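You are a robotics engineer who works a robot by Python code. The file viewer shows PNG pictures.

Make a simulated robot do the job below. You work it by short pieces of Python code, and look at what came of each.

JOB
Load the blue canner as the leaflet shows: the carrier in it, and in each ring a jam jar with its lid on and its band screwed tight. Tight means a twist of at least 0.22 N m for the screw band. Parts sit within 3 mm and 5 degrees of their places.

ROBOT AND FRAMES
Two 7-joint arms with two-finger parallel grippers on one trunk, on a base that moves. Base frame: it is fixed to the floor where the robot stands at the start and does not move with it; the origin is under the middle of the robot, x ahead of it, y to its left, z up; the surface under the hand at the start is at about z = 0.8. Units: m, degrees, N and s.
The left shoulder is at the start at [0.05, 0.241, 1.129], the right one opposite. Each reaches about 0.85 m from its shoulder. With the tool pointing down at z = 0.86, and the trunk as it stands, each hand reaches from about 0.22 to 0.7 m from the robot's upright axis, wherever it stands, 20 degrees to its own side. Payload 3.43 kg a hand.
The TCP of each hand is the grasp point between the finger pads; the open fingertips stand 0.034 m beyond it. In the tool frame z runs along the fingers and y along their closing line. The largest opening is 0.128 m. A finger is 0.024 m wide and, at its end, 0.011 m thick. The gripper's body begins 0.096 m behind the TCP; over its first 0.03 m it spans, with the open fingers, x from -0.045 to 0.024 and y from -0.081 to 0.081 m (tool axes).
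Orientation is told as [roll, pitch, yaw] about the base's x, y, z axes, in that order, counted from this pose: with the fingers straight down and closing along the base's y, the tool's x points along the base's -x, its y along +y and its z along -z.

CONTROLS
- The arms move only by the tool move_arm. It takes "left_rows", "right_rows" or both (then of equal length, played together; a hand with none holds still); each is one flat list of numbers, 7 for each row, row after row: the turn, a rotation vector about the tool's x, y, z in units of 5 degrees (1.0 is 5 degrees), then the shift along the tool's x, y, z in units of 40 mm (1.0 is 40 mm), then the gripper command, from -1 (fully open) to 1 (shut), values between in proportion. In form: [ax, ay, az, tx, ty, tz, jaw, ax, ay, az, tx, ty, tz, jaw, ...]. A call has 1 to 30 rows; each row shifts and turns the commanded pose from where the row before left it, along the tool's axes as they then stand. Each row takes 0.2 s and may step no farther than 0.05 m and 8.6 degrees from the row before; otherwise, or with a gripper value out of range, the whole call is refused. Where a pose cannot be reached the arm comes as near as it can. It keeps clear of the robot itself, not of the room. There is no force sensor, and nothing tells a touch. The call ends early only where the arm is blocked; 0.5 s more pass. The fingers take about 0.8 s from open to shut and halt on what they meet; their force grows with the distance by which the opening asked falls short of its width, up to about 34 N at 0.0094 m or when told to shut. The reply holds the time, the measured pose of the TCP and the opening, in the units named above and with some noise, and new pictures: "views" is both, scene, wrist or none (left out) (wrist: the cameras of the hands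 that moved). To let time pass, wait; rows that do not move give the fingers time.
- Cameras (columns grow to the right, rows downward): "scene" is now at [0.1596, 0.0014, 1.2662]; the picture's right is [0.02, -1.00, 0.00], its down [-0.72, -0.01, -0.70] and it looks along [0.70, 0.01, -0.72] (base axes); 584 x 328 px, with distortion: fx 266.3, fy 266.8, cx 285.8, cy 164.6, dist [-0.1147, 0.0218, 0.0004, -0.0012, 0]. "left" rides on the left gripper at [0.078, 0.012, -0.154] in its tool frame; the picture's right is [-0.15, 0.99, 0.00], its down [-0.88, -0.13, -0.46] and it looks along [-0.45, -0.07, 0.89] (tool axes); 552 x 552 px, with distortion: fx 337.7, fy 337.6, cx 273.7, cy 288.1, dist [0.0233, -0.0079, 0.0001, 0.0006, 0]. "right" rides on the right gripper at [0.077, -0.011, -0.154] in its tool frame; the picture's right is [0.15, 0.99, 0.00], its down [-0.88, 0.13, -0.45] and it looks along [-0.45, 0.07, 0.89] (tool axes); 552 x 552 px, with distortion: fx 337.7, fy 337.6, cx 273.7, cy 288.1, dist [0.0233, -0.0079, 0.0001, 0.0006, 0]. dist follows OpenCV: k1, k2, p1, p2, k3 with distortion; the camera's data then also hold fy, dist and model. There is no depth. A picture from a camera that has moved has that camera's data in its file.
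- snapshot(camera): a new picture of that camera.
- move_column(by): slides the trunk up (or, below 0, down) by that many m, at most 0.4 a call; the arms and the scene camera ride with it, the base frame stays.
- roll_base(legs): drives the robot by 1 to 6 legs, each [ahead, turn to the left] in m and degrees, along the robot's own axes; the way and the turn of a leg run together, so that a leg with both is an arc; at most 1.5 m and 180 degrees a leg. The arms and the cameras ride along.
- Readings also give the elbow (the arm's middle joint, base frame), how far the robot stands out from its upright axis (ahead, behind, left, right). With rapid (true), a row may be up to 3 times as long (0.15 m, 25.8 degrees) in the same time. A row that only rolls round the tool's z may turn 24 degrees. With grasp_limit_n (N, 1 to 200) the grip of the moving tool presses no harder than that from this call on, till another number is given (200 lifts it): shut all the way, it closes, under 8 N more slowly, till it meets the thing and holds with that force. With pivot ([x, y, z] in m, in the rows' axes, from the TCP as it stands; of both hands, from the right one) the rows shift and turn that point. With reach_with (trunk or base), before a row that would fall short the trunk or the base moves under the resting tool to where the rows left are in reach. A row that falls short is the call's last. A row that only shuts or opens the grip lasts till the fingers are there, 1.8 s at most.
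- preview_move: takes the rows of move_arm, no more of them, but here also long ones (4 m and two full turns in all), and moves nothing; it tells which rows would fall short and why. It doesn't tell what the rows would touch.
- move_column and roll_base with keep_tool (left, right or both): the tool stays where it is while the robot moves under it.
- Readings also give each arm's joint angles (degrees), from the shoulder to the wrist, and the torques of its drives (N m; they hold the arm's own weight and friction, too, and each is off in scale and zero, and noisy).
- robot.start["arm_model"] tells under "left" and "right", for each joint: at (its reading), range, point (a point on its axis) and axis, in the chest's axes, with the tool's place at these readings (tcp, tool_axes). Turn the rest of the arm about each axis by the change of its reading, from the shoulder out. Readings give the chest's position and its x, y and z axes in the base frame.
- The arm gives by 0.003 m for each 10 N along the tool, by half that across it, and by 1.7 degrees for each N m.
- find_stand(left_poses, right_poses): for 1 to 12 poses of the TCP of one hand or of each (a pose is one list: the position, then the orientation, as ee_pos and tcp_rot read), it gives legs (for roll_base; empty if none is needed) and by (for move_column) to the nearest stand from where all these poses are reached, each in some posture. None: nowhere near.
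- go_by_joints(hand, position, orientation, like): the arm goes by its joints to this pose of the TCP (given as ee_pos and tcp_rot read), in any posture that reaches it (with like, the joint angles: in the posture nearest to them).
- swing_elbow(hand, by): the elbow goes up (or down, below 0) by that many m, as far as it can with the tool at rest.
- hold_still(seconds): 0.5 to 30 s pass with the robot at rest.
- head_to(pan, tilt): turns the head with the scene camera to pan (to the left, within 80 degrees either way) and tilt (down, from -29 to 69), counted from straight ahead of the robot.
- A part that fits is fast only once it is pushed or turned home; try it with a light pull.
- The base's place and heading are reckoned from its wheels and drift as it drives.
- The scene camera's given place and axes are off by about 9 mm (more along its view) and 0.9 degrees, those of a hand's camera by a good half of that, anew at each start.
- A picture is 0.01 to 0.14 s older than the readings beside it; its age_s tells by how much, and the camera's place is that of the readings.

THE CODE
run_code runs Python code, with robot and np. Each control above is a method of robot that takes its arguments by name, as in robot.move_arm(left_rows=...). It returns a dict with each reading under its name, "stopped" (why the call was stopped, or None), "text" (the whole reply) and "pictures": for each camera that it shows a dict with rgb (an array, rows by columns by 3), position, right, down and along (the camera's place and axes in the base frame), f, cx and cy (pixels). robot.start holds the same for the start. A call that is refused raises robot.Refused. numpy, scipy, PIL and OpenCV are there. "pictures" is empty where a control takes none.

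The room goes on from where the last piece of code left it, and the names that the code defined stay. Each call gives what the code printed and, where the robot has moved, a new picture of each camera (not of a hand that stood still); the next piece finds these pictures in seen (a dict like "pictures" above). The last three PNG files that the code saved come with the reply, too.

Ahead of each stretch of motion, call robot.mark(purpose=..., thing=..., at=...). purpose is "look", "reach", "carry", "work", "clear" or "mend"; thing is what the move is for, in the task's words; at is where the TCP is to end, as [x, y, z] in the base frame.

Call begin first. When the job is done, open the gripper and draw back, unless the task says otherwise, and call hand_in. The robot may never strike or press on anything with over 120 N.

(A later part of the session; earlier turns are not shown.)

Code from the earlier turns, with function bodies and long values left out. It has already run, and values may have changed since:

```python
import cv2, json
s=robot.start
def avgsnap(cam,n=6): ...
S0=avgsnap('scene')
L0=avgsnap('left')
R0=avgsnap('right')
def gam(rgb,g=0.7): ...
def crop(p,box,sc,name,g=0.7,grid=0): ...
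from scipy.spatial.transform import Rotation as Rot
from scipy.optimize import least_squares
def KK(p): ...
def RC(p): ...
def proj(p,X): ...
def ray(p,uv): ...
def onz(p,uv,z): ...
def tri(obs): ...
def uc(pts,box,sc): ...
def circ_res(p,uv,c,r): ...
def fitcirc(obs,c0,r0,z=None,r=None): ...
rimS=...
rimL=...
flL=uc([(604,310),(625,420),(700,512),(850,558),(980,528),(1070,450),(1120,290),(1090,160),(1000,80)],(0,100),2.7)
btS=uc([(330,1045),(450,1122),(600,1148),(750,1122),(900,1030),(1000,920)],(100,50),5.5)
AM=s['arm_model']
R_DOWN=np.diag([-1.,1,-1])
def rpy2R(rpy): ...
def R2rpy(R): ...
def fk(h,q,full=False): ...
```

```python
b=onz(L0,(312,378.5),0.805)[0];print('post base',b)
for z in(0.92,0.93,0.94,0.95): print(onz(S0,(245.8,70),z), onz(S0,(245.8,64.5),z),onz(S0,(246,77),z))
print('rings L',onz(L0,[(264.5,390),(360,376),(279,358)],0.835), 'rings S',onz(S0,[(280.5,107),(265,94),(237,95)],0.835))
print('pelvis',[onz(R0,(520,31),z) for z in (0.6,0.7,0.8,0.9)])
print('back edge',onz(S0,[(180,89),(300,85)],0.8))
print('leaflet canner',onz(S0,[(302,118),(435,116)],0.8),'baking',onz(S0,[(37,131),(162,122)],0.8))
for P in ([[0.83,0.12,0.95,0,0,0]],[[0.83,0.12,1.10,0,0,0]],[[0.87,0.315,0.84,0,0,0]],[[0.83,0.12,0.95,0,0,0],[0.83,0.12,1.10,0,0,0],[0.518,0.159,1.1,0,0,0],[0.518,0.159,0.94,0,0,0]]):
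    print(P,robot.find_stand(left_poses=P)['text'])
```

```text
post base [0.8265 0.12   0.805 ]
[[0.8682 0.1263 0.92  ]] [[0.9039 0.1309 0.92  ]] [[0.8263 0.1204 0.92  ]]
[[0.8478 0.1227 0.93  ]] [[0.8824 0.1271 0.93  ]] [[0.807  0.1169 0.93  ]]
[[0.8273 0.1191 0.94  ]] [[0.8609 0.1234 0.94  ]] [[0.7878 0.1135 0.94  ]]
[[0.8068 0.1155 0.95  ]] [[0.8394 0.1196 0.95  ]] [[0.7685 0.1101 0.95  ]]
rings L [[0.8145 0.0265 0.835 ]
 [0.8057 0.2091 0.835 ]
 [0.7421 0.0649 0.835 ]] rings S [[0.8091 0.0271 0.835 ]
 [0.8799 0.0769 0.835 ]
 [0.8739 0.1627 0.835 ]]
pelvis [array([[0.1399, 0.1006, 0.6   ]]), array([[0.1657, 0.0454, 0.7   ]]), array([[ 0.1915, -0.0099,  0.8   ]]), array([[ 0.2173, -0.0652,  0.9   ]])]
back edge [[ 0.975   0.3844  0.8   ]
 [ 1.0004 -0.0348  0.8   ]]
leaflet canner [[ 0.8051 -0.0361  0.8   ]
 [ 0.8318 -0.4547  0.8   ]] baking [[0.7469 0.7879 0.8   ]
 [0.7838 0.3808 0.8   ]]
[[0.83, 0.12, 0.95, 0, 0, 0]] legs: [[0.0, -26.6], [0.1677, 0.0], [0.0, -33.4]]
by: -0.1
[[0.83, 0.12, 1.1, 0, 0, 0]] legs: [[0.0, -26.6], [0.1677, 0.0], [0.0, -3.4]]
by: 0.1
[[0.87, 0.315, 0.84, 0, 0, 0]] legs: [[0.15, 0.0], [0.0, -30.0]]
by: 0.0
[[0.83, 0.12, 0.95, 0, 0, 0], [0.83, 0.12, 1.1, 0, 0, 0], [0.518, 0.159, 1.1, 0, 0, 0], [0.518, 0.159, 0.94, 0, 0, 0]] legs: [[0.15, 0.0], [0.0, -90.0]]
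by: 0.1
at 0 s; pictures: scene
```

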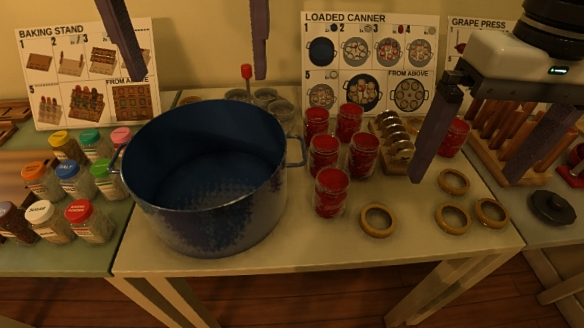

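```python
crop(L0,(380,200,552,400),7,'a.png',grid=20)
crop(R0,(170,310,400,430),7,'b.png',grid=20)
crop(S0,(380,40,584,200),6,'c.png',grid=20)
```

```text
at 0 s; pictures: a.png, b.png, c.png
```

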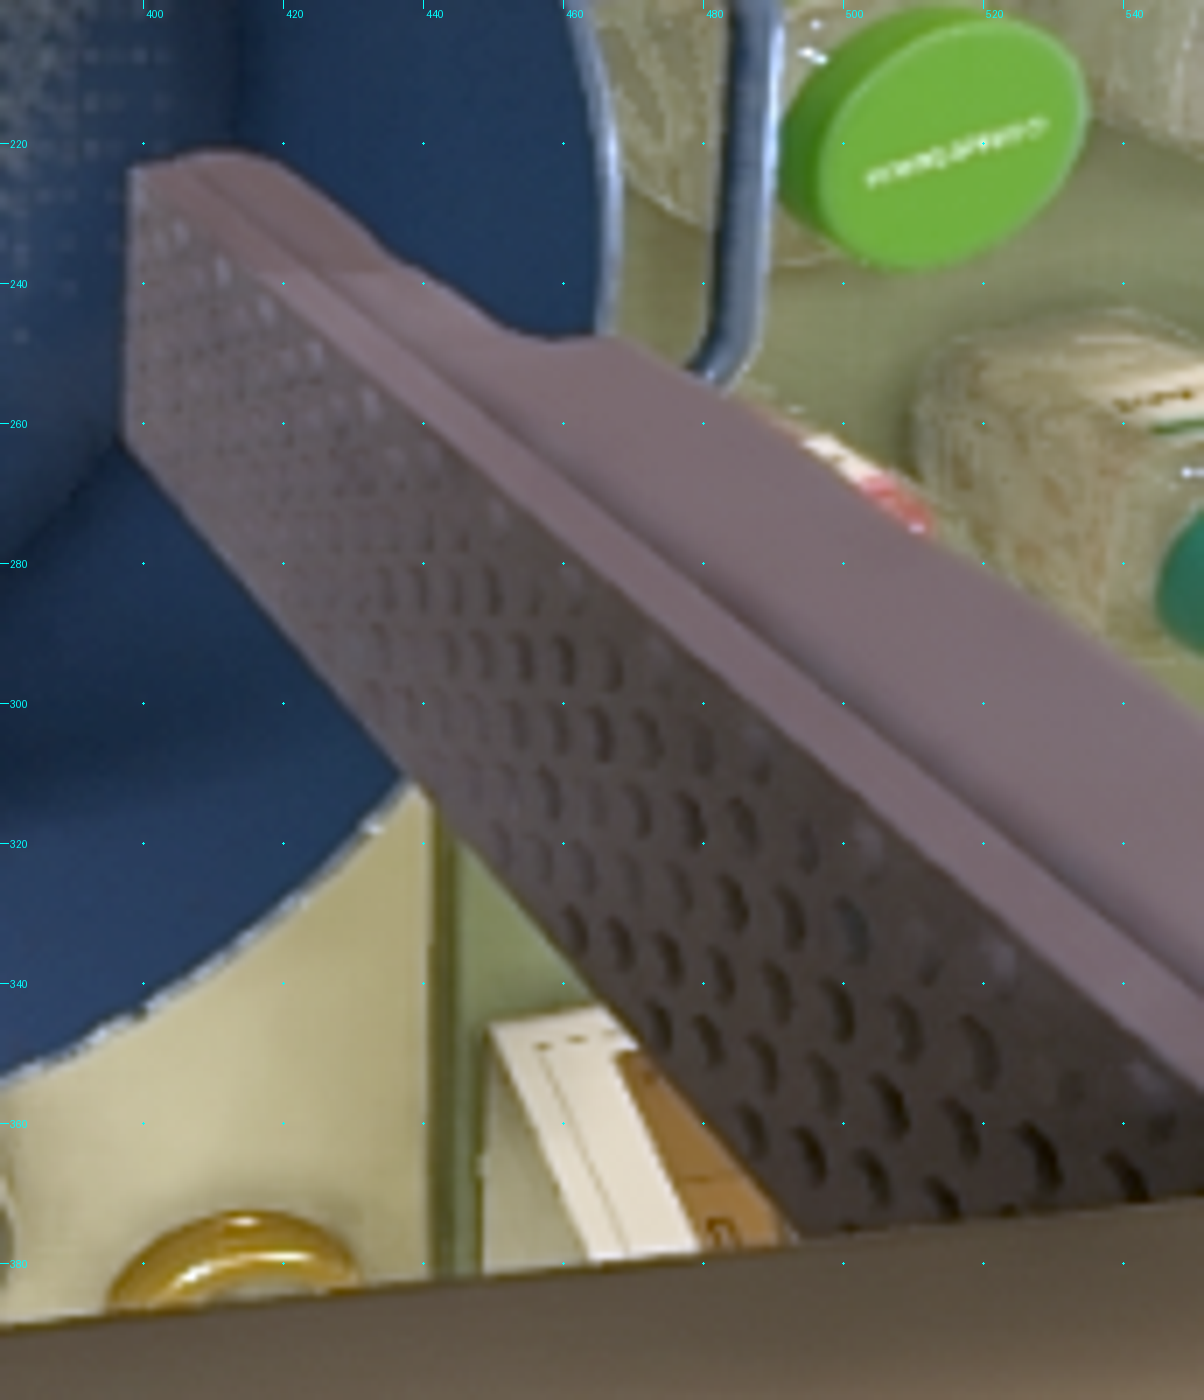

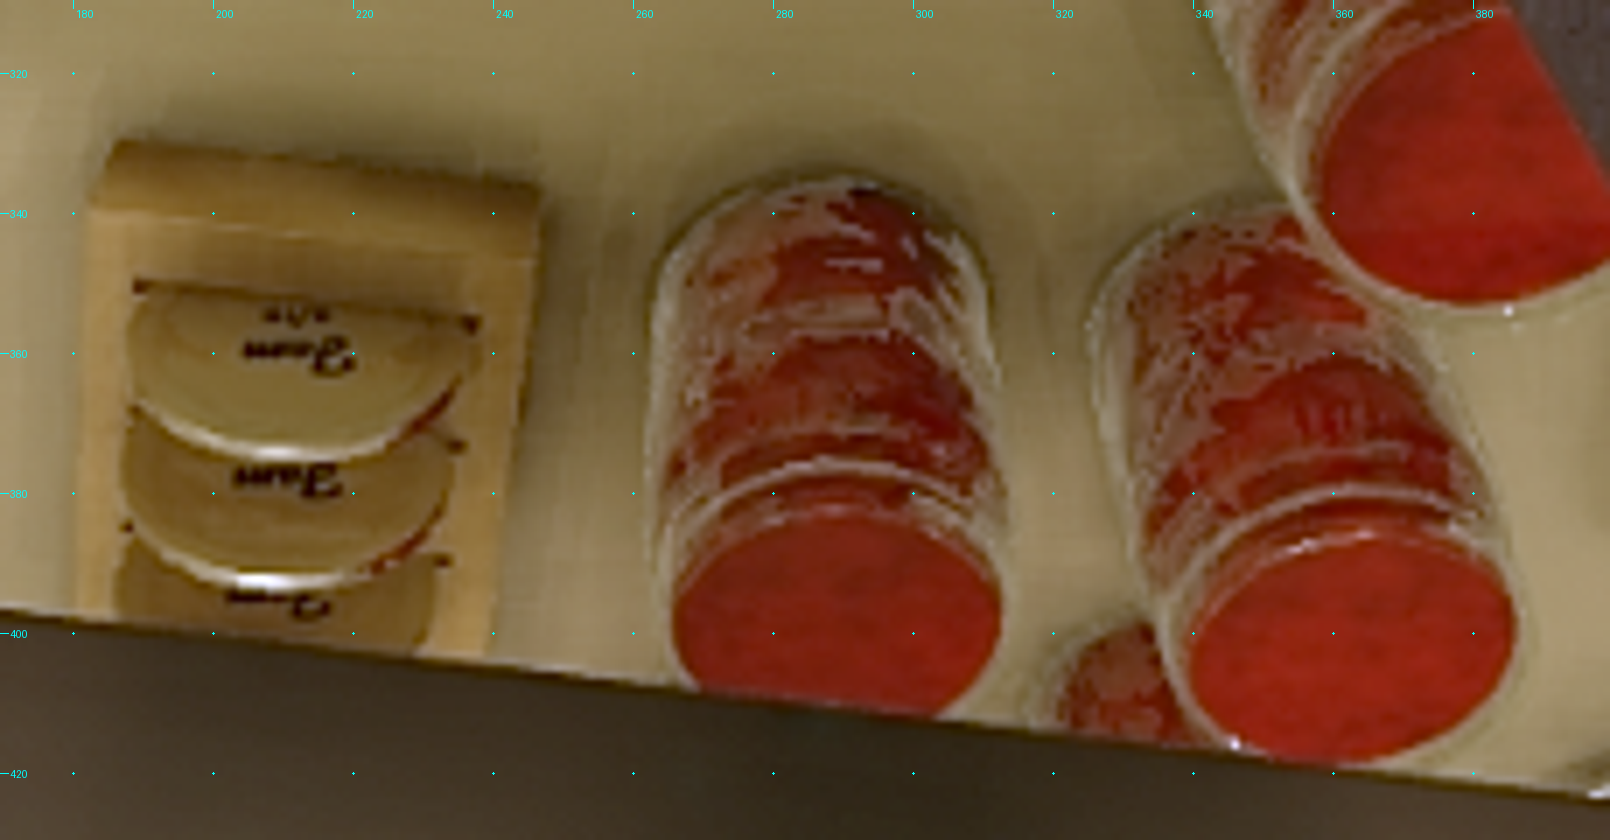

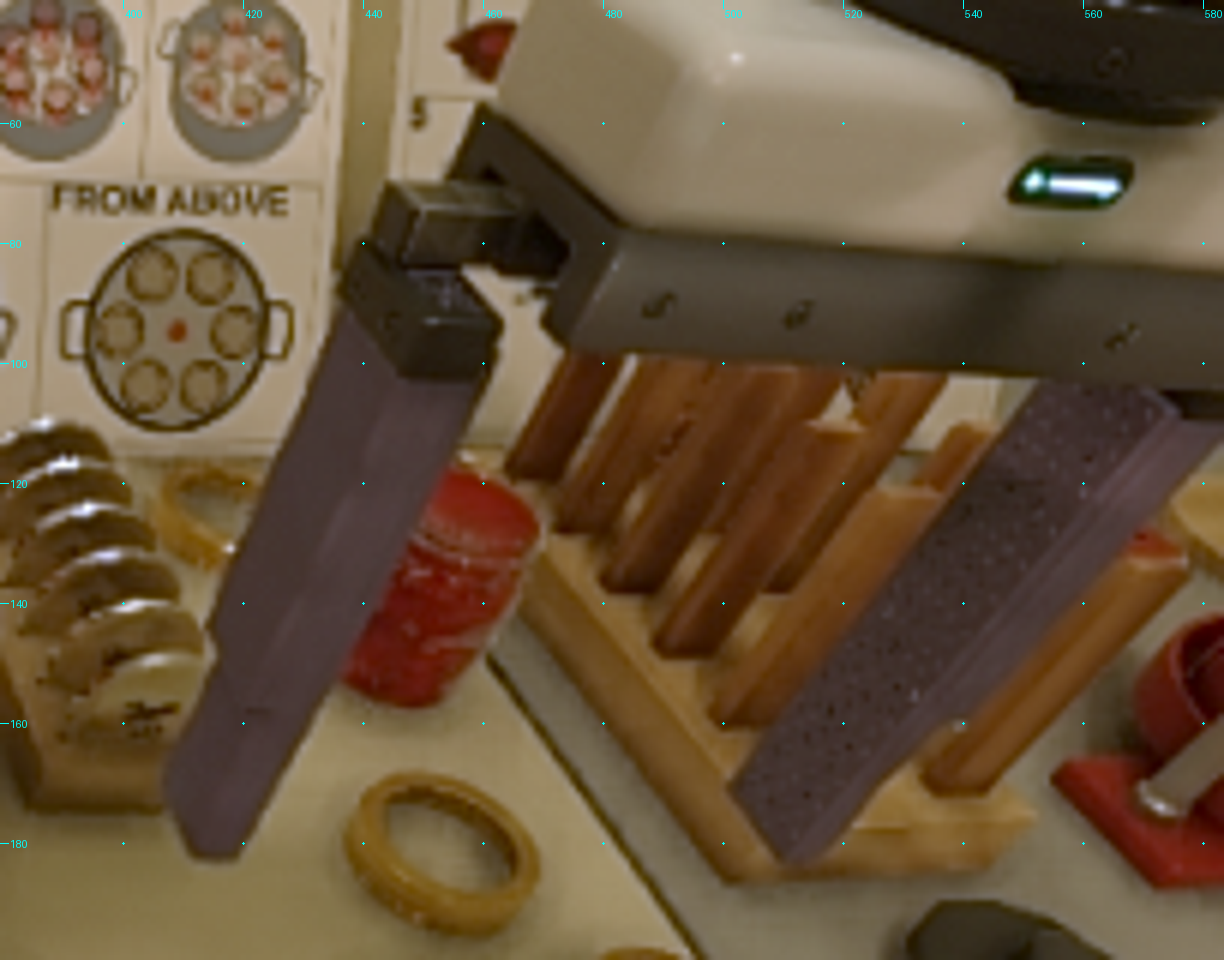

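```python
def toolcam(p,P,R):
    q=dict(p); q['position']=R.T@(p['position']-P)
    for k in('right','down','along'): q[k]=R.T@p[k]
    return q
def onplane(p,uv,n,d):
    r=ray(p,uv);n=np.array(n,float);t=(d-n@p['position'])/(r@n);return p['position']+r*t[:,None]
LT=toolcam(L0,np.array(s['left_ee_pos']),rpy2R(s['left_tcp_rot']));RT=toolcam(R0,np.array(s['right_ee_pos']),rpy2R(s['right_tcp_rot']))
print({k:LT[k] for k in('position','right','down','along')},{k:RT[k] for k in('position','right','down','along')})
inner=uc([(130,168),(250,272),(600,575),(1204,1095)],(380,200),7)
print('inner +x edge',onplane(LT,inner,[0,1,0],0.064))
print('inner -x edge',onplane(LT,uc([(122,440),(420,785),(795,1238)],(380,200),7),[0,1,0],0.064))
outer=uc([(130,168),(215,149),(270,160),(330,205),(395,262),(430,272),(510,332),(560,340),(615,338),(800,432),(1204,712)],(380,200),7)
print('outer',onplane(LT,outer,[1,0,0],0.012))
bo=uc([(897,224),(960,250),(989,320),(960,385),(890,409),(825,378),(803,315),(830,250)],(20,160),3.2)
bi=uc([(897,262),(945,283),(966,325),(940,373),(890,387),(842,367),(824,322),(848,278)],(20,160),3.2)
print('band outer',fitcirc([(R0,bo[2:7])],[.45,-.18,.815],.04,z=0.816),'inner',fitcirc([(R0,bi)],[.45,-.18,.815],.04,z=0.816))
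jt=uc([(672,620),(720,548),(840,515),(950,545),(1003,610),(975,678),(700,690)],(170,310),7)
print('jar top',fitcirc([(R0,jt)],[.6,-.17,.9],.03,z=0.9))
jb=uc([(650,300),(700,215),(840,172),(950,215),(992,290)],(170,310),7)
print('jar bottom',fitcirc([(R0,jb)],[.6,-.17,.9],.03,z=0.803))
print('slots',onz(R0,uc([(140,287),(472,324),(133,413),(458,446),(126,527),(443,562)],(170,310),7),0.82))
print('rack top',onz(R0,uc([(88,208),(541,258)],(170,310),7),0.82),'bottom',onz(R0,uc([(115,141),(543,188)],(170,310),7),0.8))
ld=uc([(127,345),(160,420),(230,450),(310,458),(400,440),(460,390),(482,340)],(170,310),7)
print('lid',onplane(R0,ld,[1,0,0],0.621))
print('handles',onz(L0,[(183,254),(200,309),(478,193),(482,250)],0.935))
```

```text
{'position': array([ 0.0772,  0.0115, -0.1531]), 'right': array([-0.1445,  0.9894,  0.0031]), 'down': array([-0.8815, -0.1274, -0.4547]), 'along': array([-0.4496, -0.0685,  0.8907])} {'position': array([ 0.0768, -0.0121, -0.1549]), 'right': array([ 0.1468,  0.9892, -0.002 ]), 'down': array([-0.8812,  0.1298, -0.4545]), 'along': array([-0.4493,  0.0685,  0.8908])}
inner +x edge [[ 0.0221  0.064   0.008 ]
 [ 0.0221  0.064  -0.0145]
 [ 0.0222  0.064  -0.0568]
 [ 0.0223  0.064  -0.0937]]
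inner -x edge [[ 0.0013  0.064   0.0084]
 [ 0.002   0.064  -0.0418]
 [ 0.0015  0.064  -0.0771]]
outer [[ 0.012   0.0736  0.0374]
 [ 0.012   0.081   0.0392]
 [ 0.012   0.0837  0.0346]
 [ 0.012   0.0837  0.0224]
 [ 0.012   0.083   0.0092]
 [ 0.012   0.0843  0.0064]
 [ 0.012   0.0842 -0.0057]
 [ 0.012   0.0862 -0.008 ]
 [ 0.012   0.0892 -0.0088]
 [ 0.012   0.0914 -0.0253]
 [ 0.012   0.0907 -0.0581]]
band outer (array([ 0.4591, -0.1825,  0.816 ]), 0.0374, 0.27) inner (array([ 0.4596, -0.1833,  0.816 ]), 0.0277, 0.47)
jar top (array([ 0.6145, -0.1737,  0.9   ]), 0.0289, 0.59)
jar bottom (array([ 0.6185, -0.1718,  0.803 ]), 0.0376, 0.07)
slots [[ 0.6192 -0.3163  0.82  ]
 [ 0.6188 -0.247   0.82  ]
 [ 0.6531 -0.3165  0.82  ]
 [ 0.6521 -0.2467  0.82  ]
 [ 0.6855 -0.3168  0.82  ]
 [ 0.6856 -0.2467  0.82  ]]
rack top [[ 0.6007 -0.3275  0.82  ]
 [ 0.5997 -0.2346  0.82  ]] bottom [[ 0.5977 -0.3267  0.8   ]
 [ 0.5964 -0.2359  0.8   ]]
lid [[ 0.621  -0.3152  0.8364]
 [ 0.621  -0.3042  0.8572]
 [ 0.621  -0.2894  0.8634]
 [ 0.621  -0.2741  0.8631]
 [ 0.621  -0.2576  0.8552]
 [ 0.621  -0.2474  0.8385]
 [ 0.621  -0.2445  0.8221]]
handles [[ 0.4855 -0.0198  0.935 ]
 [ 0.5652 -0.0184  0.935 ]
 [ 0.4631  0.3285  0.935 ]
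 [ 0.5338  0.3419  0.935 ]]
at 0 s; pictures: none, as the robot has not moved
```

```python
crop(L0,(0,240,200,440),6,'a.png',grid=20)
crop(R0,(0,215,200,400),6,'b.png',grid=20)
crop(R0,(365,250,552,450),6,'c.png',grid=20)
```

```text
at 0 s; pictures: a.png, b.png, c.png
```

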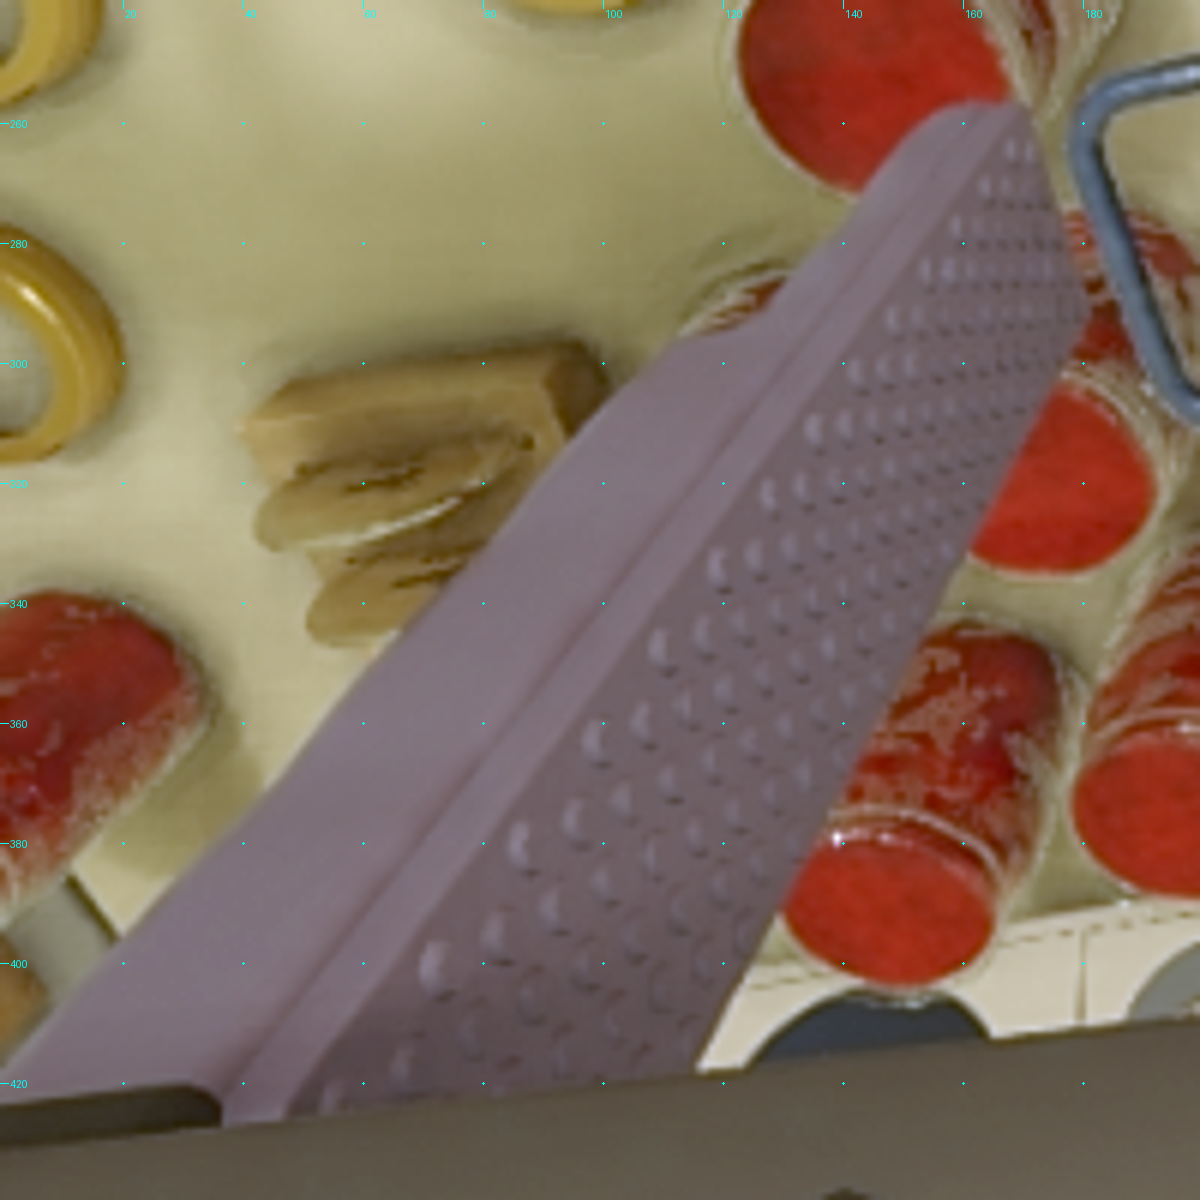

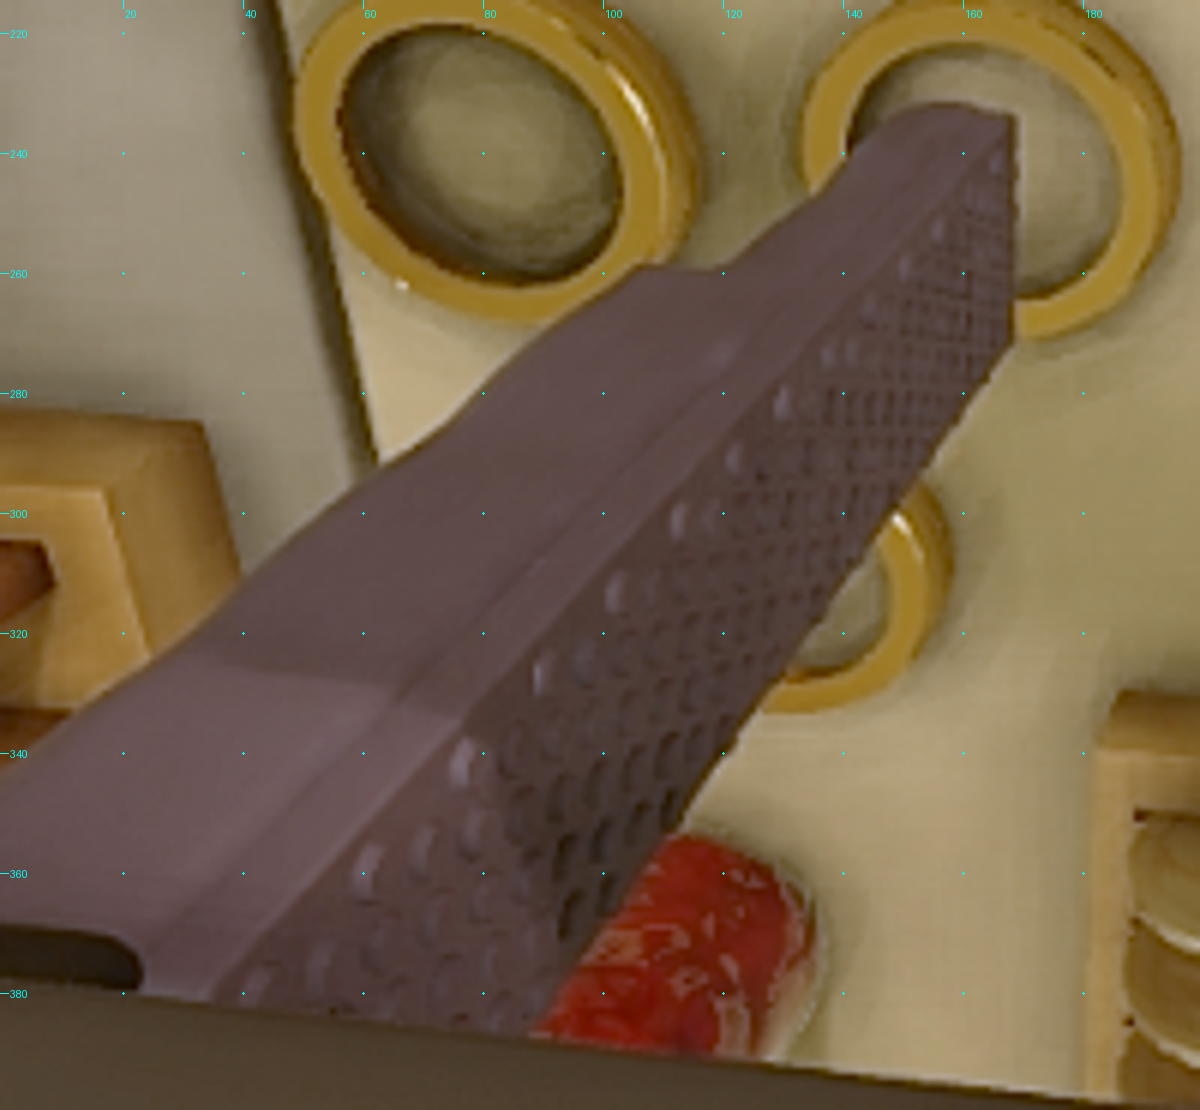

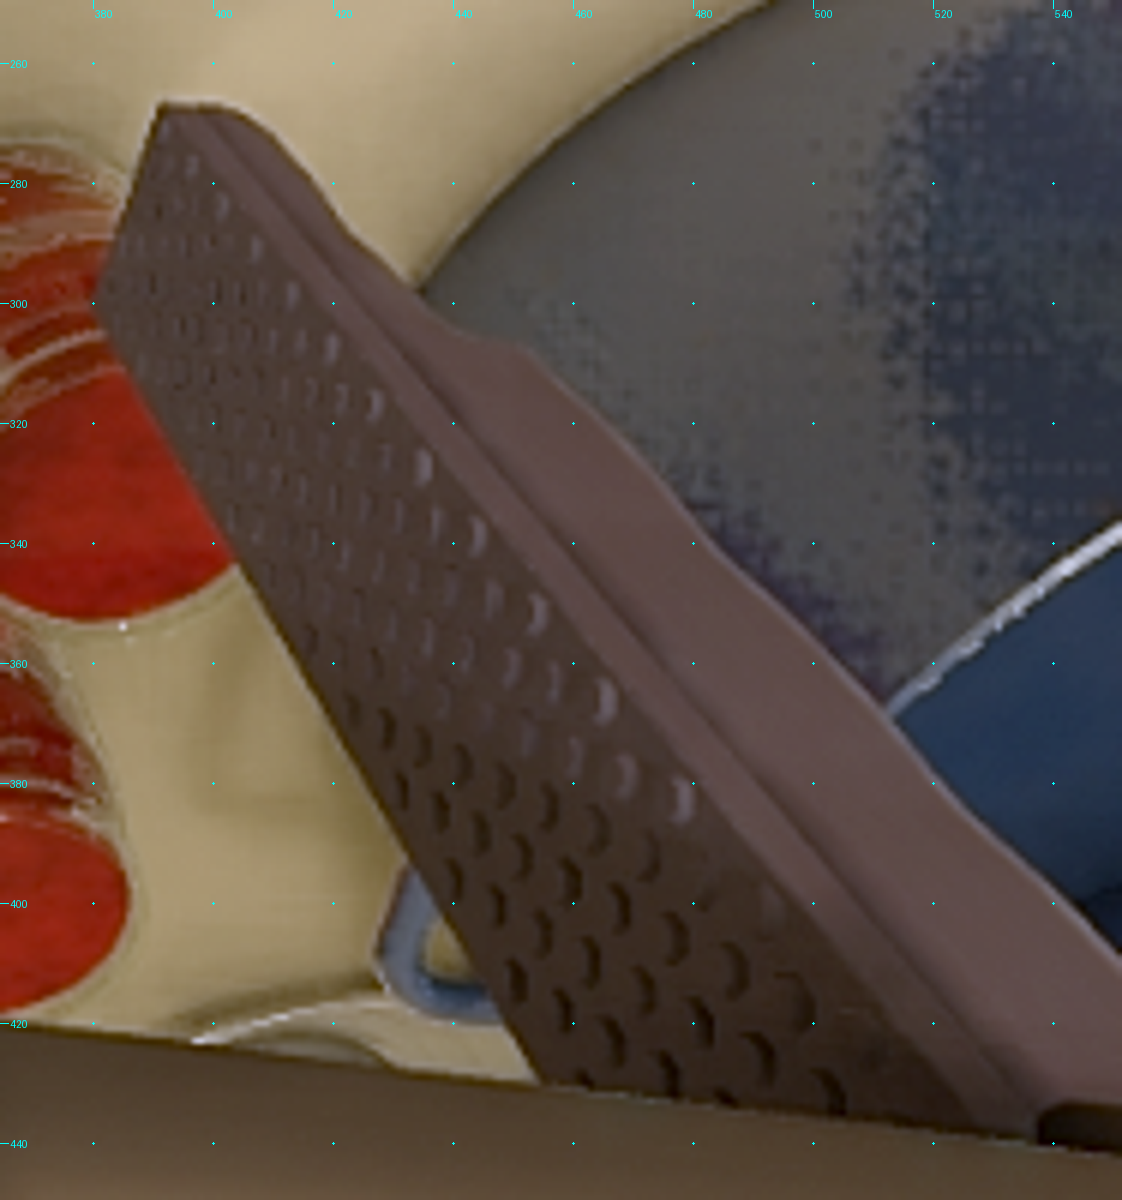

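```python
FP={'left':{ 1:dict(px=uc([(130,168),(250,272),(600,575),(1204,1095)],(380,200),7),mx=uc([(122,440),(420,785),(795,1238)],(380,200),7)),
            -1:dict(px=uc([(1024,106),(283,1120)],(0,240),6),mx=uc([(1092,316),(925,632),(780,910),(697,1068)],(0,240),6))},
    'right':{-1:dict(px=uc([(1017,118),(465,715),(213,998)],(0,215),6),mx=uc([(1016,342),(770,685),(675,832),(530,1033)],(0,215),6)),
             1:dict(px=uc([(159,104),(968,1122)],(365,250),6),mx=uc([(96,300),(238,566),(400,850),(543,1083)],(365,250),6))}}
def pert(p,v):
    q=dict(p); q['position']=p['position']+v[:3]; M=RC(p)@Rot.from_rotvec(v[3:6]).as_matrix().T
    q['right'],q['down'],q['along']=M; return q
def fres(c,h,w=0.012,zt=0.034,hy=0.0639):
    r=[]
    for sy,d in FP[h].items():
        for k,sx in(('px',1),('mx',-1)):
            a=np.array([sx*w,sy*hy,zt]); r+=list(proj(c,a)[0]-d[k][0])
            n=np.cross(a-c['position'],[0,0,1]);n/=np.linalg.norm(n)
            r+=list(ray(c,d[k][1:])@n*c['f'])
    return np.array(r)
CT0={'left':LT,'right':RT};CT={}
for h in CT0:
    o=least_squares(lambda v:np.r_[fres(pert(CT0[h],v),h),v[:3]/0.01,v[3:]/0.02],np.zeros(6),x_scale=1e-3)
    print(h,o.x[:3],np.degrees(o.x[3:]),np.round(o.fun[:-6],1)); CT[h]=pert(CT0[h],o.x)
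    o=least_squares(lambda v:np.r_[fres(pert(CT0[h],v),h,v[6],v[7]),v[:3]/0.01,v[3:6]/0.02,(v[7]-.034)/.005],np.r_[np.zeros(6),.012,.034],x_scale=1e-3)
    print(h,o.x[:3],np.degrees(o.x[3:6]),o.x[6:],np.round(o.fun[:-7],1))
print('outer',onplane(CT['left'],outer,[1,0,0],0.012)-[0,0.064,0.034])
```

```text
left [-0.003  -0.0065  0.0076] [-0.2299 -0.2196  0.3433] [-0.3 -0.8 -0.4 -0.3 -0.3  0.2  0.7  1.2  0.6 -0.4 -1.2  1.1 -0.1  0.6 -0.7 -0.8 -0.9]
left [-0.0034 -0.0064  0.0059] [-0.2125 -0.1041  0.4056] [0.0115 0.0325] [-0.2  0.   0.1  0.2  0.2  0.3 -0.1  0.3 -0.5  0.  -0.3  0.2 -0.2  0.  -0.2 -0.1 -0.1]
right [ 0.0011 -0.0022  0.0079] [ 0.3613  0.0353 -0.1522] [-0.1 -1.1  0.2  0.9 -0.3  0.6 -1.2 -0.4 -1.1  0.7 -1.7 -0.7 -0.9  1.4  0.1  0.1  1.3]
right [ 0.0007 -0.0022  0.0059] [ 0.3942  0.2455 -0.168 ] [0.0114 0.0325] [ 0.   0.1 -0.5  0.4 -0.2 -0.2 -0.5  0.4 -0.   0.1 -0.6  0.3 -0.8  0.8 -0.5 -0.7  0.2]
outer [[ 0.012  -0.0004 -0.0014]
 [ 0.012   0.0065  0.0001]
 [ 0.012   0.009  -0.0042]
 [ 0.012   0.009  -0.0155]
 [ 0.012   0.0084 -0.0278]
 [ 0.012   0.0095 -0.0304]
 [ 0.012   0.0095 -0.0416]
 [ 0.012   0.0114 -0.0438]
 [ 0.012   0.0142 -0.0446]
 [ 0.012   0.0162 -0.06  ]
 [ 0.012   0.0156 -0.0907]]
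at 0 s; pictures: none, as the robot has not moved
```

```python
robot.mark(purpose='look',thing='gap between robot and table',at=s['left_ee_pos'])
r=robot.head_to(pan=0,tilt=69)
print(r['text'])
S1=avgsnap('scene',3)
print({k:v for k,v in S1.items() if k!='rgb'})
crop(S1,(0,0,584,328),2.6,'a.png',grid=40)
```

```text
time_s: 1.3
left_ee_pos: [0.4283, 0.1021, 1.1719]
left_tcp_rot: [0.1, -0.1, -0.1]
left_opening: 0.1279
left_joint angles: [120.6, 22.9, -81.4, 81.0, -63.3, 113.2, -114.1]
left_joint torques: [12.72, 0.38, 4.12, -2.74, 0.03, -0.16, 0.0]
left_elbow: [0.3015, 0.3439, 1.2823]
right_ee_pos: [0.3762, -0.2288, 1.0632]
right_tcp_rot: [0.0, 0.0, 0.1]
right_opening: 0.1278
right_joint angles: [98.0, 51.0, -66.0, 113.4, -71.9, 115.2, -112.4]
right_joint torques: [8.96, -1.74, 5.1, -0.87, 0.04, 0.07, -0.07]
right_elbow: [0.256, -0.4703, 1.1672]
trunk travel left (down, up): [-0.3, 0.101]
robot x, y, heading: [0.0014, -0.0015, 0.0]
stands out: [0.473, 0.28, 0.41, 0.539]
chest position: [0.0, 0.0004, 1.1279]
chest axes: [[1.0, 0.0, 0.0], [0.0, 1.0, 0.0], [0.0, 0.0, 1.0]]
head pan, tilt: [0.0, 68.8]
{'position': array([0.1305, 0.    , 1.2357]), 'right': array([-0.0002, -1.    ,  0.    ]), 'down': array([-0.9323,  0.0001, -0.3617]), 'along': array([ 0.3617, -0.0001, -0.9323]), 'f': 266.3, 'cx': 285.8, 'cy': 164.6, 'fy': 266.8, 'dist': array([-0.1147,  0.0218,  0.0004, -0.0012,  0.    ]), 'model': 'radial', 'age_s': 0.032}
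at 1 s; pictures: scene, a.png
```

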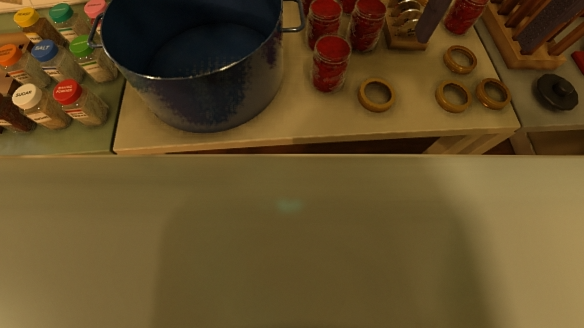

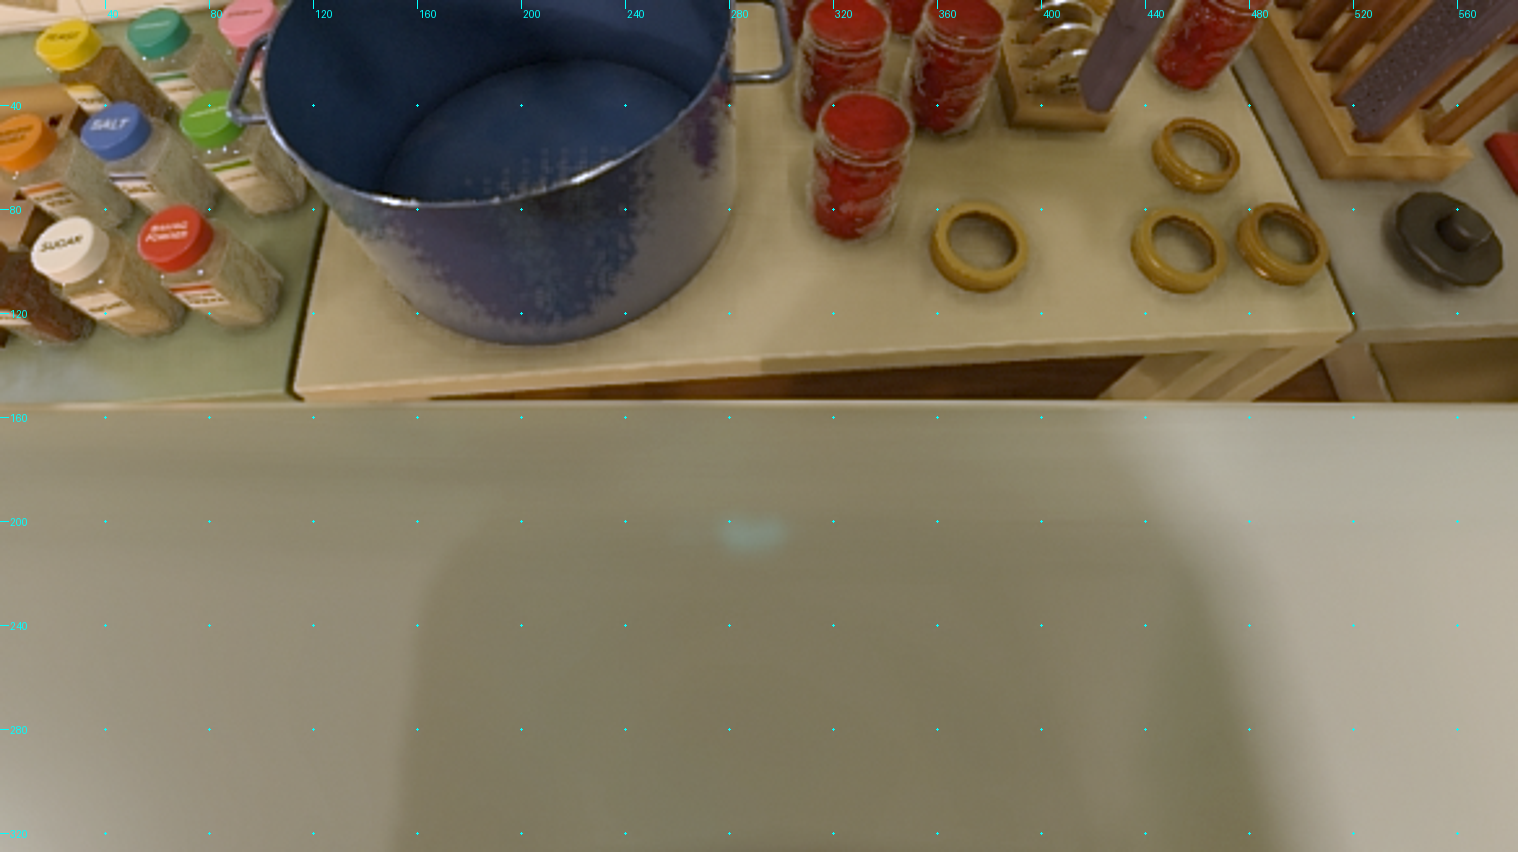

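```python
def Rz(a): return Rot.from_euler('z',a,degrees=True).as_matrix()
def Ry(a): return Rot.from_euler('y',a,degrees=True).as_matrix()
def Rx(a): return Rot.from_euler('x',a,degrees=True).as_matrix()
def TR(az,tilt=0,spin=0):
    # tool leaning 'tilt' degrees from straight down toward azimuth az; spin=0: camera below/behind, 180: camera on top/in front
    return Rz(az)@Ry(-tilt)@Rz(spin)@R_DOWN
def ik(h,P,R,q0,iters=60):
    rg=np.array(AM[h]['range']);q=np.array(q0,float)
    for it in range(iters):
        p,T,pts,ax=fk(h,q,True)
        e=np.r_[P-p,0.3*Rot.from_matrix(R@T.T).as_rotvec()]
        if np.linalg.norm(e)<1e-4: break
        J=np.r_[np.cross(ax,p-pts).T,0.3*ax.T]
        for k in range(3):
            dq=J.T@np.linalg.solve(J@J.T+1e-4*np.eye(6),e)
            blk=((q<=rg[:,0]+1e-6)&(dq<0))|((q>=rg[:,1]-1e-6)&(dq>0))
            if not blk.any(): break
            J[:,blk]=0
        dq=np.degrees(dq);dq*=min(1,20/max(1e-9,np.abs(dq).max()))
        q=np.clip(q+dq,rg[:,0],rg[:,1])
    return q,np.linalg.norm(e)
def reach(h,P,R,stand,q0=None):
    bx,by,hd,cz=stand;C=Rz(hd);Pl=C.T@(np.array(P)-[bx,by,cz]);Rl=C.T@R
    best=None
    for seed in ([q0] if q0 is not None else [])+[[70,40,-60,80,-60,80,j] for j in(-110,0,110)]+[[20,30,-20,100,-20,40,j] for j in(-90,90)]:
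        q,e=ik(h,Pl,Rl,seed)
        if e<1e-3: return np.round(q),np.round(C@fk(h,q,True)[2][3]+[bx,by,cz],2)
    return None
for A in [(0.12,0,-15,1.128),(0.13,0,0,1.128),(0.12,0,-15,1.19)]:
    print('A',A)
    for nm,P,R in [('knob',[.812,.12,.965],TR(-5,30,180)),('up',[.812,.12,1.14],TR(-5,30,180)),('over',[.504,.16,1.14],TR(-5,30,180)),('in',[.504,.16,.97],TR(-5,30,180)),('band',[.86,.31,.835],TR(15,30,180))]:
        print(nm,reach('left',P,R,A))
for B in [(0.12,0,25,1.128),(0.12,0,25,1.19),(0.12,0,15,1.19)]:
    print('B',B)
    for a in (93,153,213,273,333,33):
        c=np.array([.518,.159])+.094*np.array([np.cos(np.radians(a)),np.sin(np.radians(a))])
        print(a,reach('right',[*c,1.08],TR(0),B),reach('right',[*c,.9],TR(0),B))
    for nm,P,R in [('band',[.79,-.375,.84],TR(0)),('band',[.47,-.45,.84],TR(0)),('lid',[.60,-.28,.85],TR(0,65,180)),('lid',[.76,-.28,.85],TR(0,65,180))]:
        print(nm,reach('right',P,R,B))
```

```text
A (0.12, 0, -15, 1.128)
knob (array([  84.,   45.,  -73.,   86., -118.,   82.,   49.]), array([0.51, 0.36, 1.11]))
up (array([ 106.,   38.,  -74.,   71., -107.,   96.,   40.]), array([0.51, 0.32, 1.2 ]))
over (array([116.,  60., -60., 135., -73., 115.,  86.]), array([0.44, 0.43, 1.21]))
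in None
band (array([  65.,   53.,  -66.,   69., -127.,   67.,   47.]), array([0.47, 0.4 , 1.05]))
A (0.13, 0, 0, 1.128)
knob (array([  89.,   21.,  -80.,   68., -115.,   76.,   43.]), array([0.48, 0.33, 1.13]))
up (array([ 109.,   13.,  -81.,   50., -100.,   87.,   32.]), array([0.47, 0.29, 1.23]))
over (array([111.,  44., -62., 127., -81., 109.,  79.]), array([0.4 , 0.44, 1.22]))
in None
band (array([  75.,   26.,  -75.,   48., -124.,   63.,   40.]), array([0.46, 0.36, 1.06]))
A (0.12, 0, -15, 1.19)
knob (array([  76.,   45.,  -73.,   86., -123.,   77.,   50.]), array([0.5 , 0.36, 1.14]))
up (array([  98.,   41.,  -74.,   79., -110.,   91.,   44.]), array([0.51, 0.34, 1.23]))
over None
in None
band (array([  59.,   50.,  -65.,   63., -129.,   60.,   48.]), array([0.47, 0.39, 1.09]))
B (0.12, 0, 25, 1.128)
93 (array([108.,  -5., -79.,  61., -78., 106., -86.]), array([ 0.51, -0.03,  1.23])) (array([ 90.,  -0., -88.,  73., -91.,  92., -81.]), array([ 0.54, -0.05,  1.13]))
153 (array([108.,   3., -76.,  87., -72., 105., -67.]), array([ 0.53, -0.07,  1.23])) (array([ 89.,   5., -88.,  97., -91.,  92., -63.]), array([ 0.55, -0.07,  1.12]))
213 (array([107.,  19., -72., 106., -67., 107., -61.]), array([ 0.56, -0.15,  1.22])) (array([ 87.,  22., -85., 118., -91.,  94., -59.]), array([ 0.58, -0.16,  1.11]))
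273 (array([104.,  30., -72., 103., -71., 111., -77.]), array([ 0.57, -0.21,  1.2 ])) (array([ 85.,  35., -83., 114., -92.,  95., -76.]), array([ 0.58, -0.23,  1.11]))
333 (array([104.,  21., -76.,  79., -80., 111., -93.]), array([ 0.57, -0.16,  1.21])) (array([ 87.,  26., -84.,  90., -93.,  94., -91.]), array([ 0.58, -0.18,  1.11]))
33 (array([106.,   3., -80.,  56., -82., 108., -99.]), array([ 0.53, -0.07,  1.22])) (array([ 89.,   8., -87.,  69., -92.,  93., -94.]), array([ 0.56, -0.09,  1.12]))
band (array([  68.,   71.,  -68.,   57.,  -97.,   88., -170.]), array([ 0.49, -0.41,  1.09]))
band (array([  58.,  133.,  -91.,  123.,  -84.,   58., -168.]), array([ 0.22, -0.49,  1.23]))
lid (array([  91.,  116., -147.,  143.,  -37.,  -58.,  -70.]), array([ 0.27, -0.51,  1.11]))
lid (array([ 111.,   95., -147.,  120.,  -13.,  -50.,  -71.]), array([ 0.39, -0.48,  1.11]))
B (0.12, 0, 25, 1.19)
93 (array([102.,  -2., -82.,  68., -82., 101., -83.]), array([ 0.53, -0.04,  1.26])) (array([ 84.,  -1., -92.,  72., -96.,  87., -82.]), array([ 0.54, -0.05,  1.16]))
153 (array([102.,   4., -80.,  93., -78., 101., -64.]), array([ 0.54, -0.07,  1.26])) (array([ 82.,   5., -92.,  97., -98.,  88., -64.]), array([ 0.55, -0.08,  1.15]))
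213 (array([100.,  20., -76., 112., -74., 102., -60.]), array([ 0.57, -0.15,  1.25])) (array([  80.,   22.,  -90.,  117., -100.,   90.,  -60.]), array([ 0.57, -0.16,  1.14]))
273 (array([ 98.,  32., -75., 109., -77., 105., -76.]), array([ 0.57, -0.22,  1.23])) (array([  79.,   35.,  -87.,  113., -100.,   90.,  -77.]), array([ 0.57, -0.23,  1.14]))
333 (array([ 98.,  24., -79.,  85., -83., 105., -92.]), array([ 0.57, -0.17,  1.24])) (array([ 81.,  26., -87.,  89., -98.,  89., -91.]), array([ 0.57, -0.18,  1.15]))
33 (array([100.,   6., -82.,  64., -85., 103., -96.]), array([ 0.55, -0.08,  1.25])) (array([ 83.,   8., -89.,  68., -96.,  87., -94.]), array([ 0.56, -0.09,  1.15]))
band (array([  62.,   68.,  -69.,   53.,  -95.,   79., -171.]), array([ 0.5 , -0.4 ,  1.13]))
band (array([  49.,  125.,  -97.,  119.,  -88.,   43., -163.]), array([ 0.27, -0.49,  1.29]))
lid (array([  73.,   92., -145.,  133.,  -43.,  -76.,  -47.]), array([ 0.4 , -0.48,  1.17]))
lid (array([  94.,   82., -146.,  111.,  -24.,  -55.,  -48.]), array([ 0.45, -0.45,  1.18]))
B (0.12, 0, 15, 1.19)
93 (array([103., -17., -83.,  52., -82., 100., -94.]), array([ 0.47, -0.04,  1.26])) (array([ 84., -16., -92.,  58., -95.,  86., -91.]), array([ 0.49, -0.05,  1.16]))
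153 (array([103.,  -7., -80.,  83., -78.,  99., -73.]), array([ 0.5 , -0.09,  1.26])) (array([ 83.,  -6., -93.,  87., -97.,  87., -72.]), array([ 0.51, -0.09,  1.15]))
213 (array([101.,   9., -77., 104., -76., 101., -68.]), array([ 0.53, -0.17,  1.25])) (array([ 81.,  11., -92., 108., -99.,  90., -68.]), array([ 0.53, -0.18,  1.14]))
273 (array([ 99.,  19., -77.,  99., -79., 104., -83.]), array([ 0.54, -0.23,  1.24])) (array([ 81.,  21., -89., 103., -99.,  89., -84.]), array([ 0.54, -0.24,  1.14]))
333 (array([ 100.,    9.,  -80.,   72.,  -84.,  103., -100.]), array([ 0.53, -0.17,  1.24])) (array([ 82.,  11., -89.,  77., -97.,  88., -99.]), array([ 0.54, -0.18,  1.15]))
33 (array([ 102.,  -12.,  -83.,   45.,  -85.,  102., -107.]), array([ 0.49, -0.06,  1.25])) (array([  84.,   -9.,  -90.,   51.,  -95.,   87., -104.]), array([ 0.5 , -0.07,  1.16]))
band (array([  56.,   34.,   -6.,   37., -156.,   96.,  172.]), array([ 0.49, -0.33,  1.06]))
band (array([  46.,  112.,  -83.,  117.,  -92.,   53., -157.]), array([ 0.24, -0.52,  1.26]))
lid (array([  42.,   83., -104.,  130.,  -37.,  -69.,  -57.]), array([ 0.34, -0.51,  1.14]))
lid (array([  8.,  64., -37., 106., -15., -44., -92.]), array([ 0.34, -0.47,  1.05]))
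at 1 s; pictures: none, as the robot has not moved
```

```python
robot.mark(purpose='reach',thing='carrier',at=[0.826,0.12,0.96])
r=robot.move_column(by=0.06)
r=robot.roll_base(legs=[[0.12,0],[0,-15]])
print(r['text'])
r=robot.head_to(pan=25,tilt=42)
ST=r
print(r['text'])
def obs(cam,n=4):
    p=avgsnap(cam,n)
    p['st']={k:v for k,v in ST.items() if k not in('pictures','text')};p['cam']=cam
    return p
S2=obs('scene');L2=obs('left');R2=obs('right')
crop(S2,(0,0,584,328),2.6,'a.png',grid=40)
crop(L2,(0,0,552,440),2.5,'b.png',grid=50)
crop(R2,(0,0,552,440),2.5,'c.png',grid=50)
```

```text
time_s: 4.8
left_ee_pos: [0.5595, -0.0094, 1.2303]
left_tcp_rot: [0.0, 0.0, -14.5]
left_opening: 0.1279
left_joint angles: [120.9, 22.7, -81.3, 80.4, -63.3, 113.5, -114.3]
left_joint torques: [11.81, 0.48, 4.64, -1.95, 0.1, -0.19, -0.09]
left_elbow: [0.4941, 0.2552, 1.3373]
right_ee_pos: [0.424, -0.3162, 1.1232]
right_tcp_rot: [-0.1, 0.0, -14.5]
right_opening: 0.1278
right_joint angles: [98.3, 50.8, -65.8, 113.2, -71.6, 115.4, -112.2]
right_joint torques: [9.44, -2.38, 4.88, -0.93, 0.05, 0.23, -0.05]
right_elbow: [0.2489, -0.5195, 1.2258]
trunk travel left (down, up): [-0.357, 0.044]
robot x, y, heading: [0.1193, -0.0034, -14.7]
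stands out: [0.473, 0.28, 0.409, 0.539]
chest position: [0.1189, -0.0006, 1.1855]
chest axes: [[0.968, -0.251, 0.0001], [0.251, 0.968, -0.0003], [0.0, 0.0003, 1.0]]
head pan, tilt: [0.0, 68.8]
time_s: 6.2
left_ee_pos: [0.5585, -0.0099, 1.2305]
left_tcp_rot: [0.0, 0.0, -14.5]
left_opening: 0.1279
left_joint angles: [120.9, 22.7, -81.3, 80.4, -63.3, 113.5, -114.3]
left_joint torques: [12.44, 0.54, 4.4, -2.84, -0.04, -0.12, -0.08]
left_elbow: [0.4941, 0.2552, 1.3373]
right_ee_pos: [0.4239, -0.3167, 1.1232]
right_tcp_rot: [0.0, 0.0, -14.6]
right_opening: 0.1278
right_joint angles: [98.3, 50.8, -65.9, 113.2, -71.6, 115.4, -112.2]
right_joint torques: [8.98, -1.92, 5.08, -0.79, 0.05, 0.08, -0.1]
right_elbow: [0.2489, -0.5195, 1.2258]
trunk travel left (down, up): [-0.357, 0.044]
robot x, y, heading: [0.1193, -0.0035, -14.8]
stands out: [0.474, 0.28, 0.409, 0.539]
chest position: [0.1188, -0.001, 1.1855]
chest axes: [[0.9679, -0.2515, 0.0], [0.2515, 0.9679, 0.0], [0.0, 0.0, 1.0]]
head pan, tilt: [25.0, 42.0]
at 6 s; pictures: scene, right, left, a.png, b.png, c.png
```

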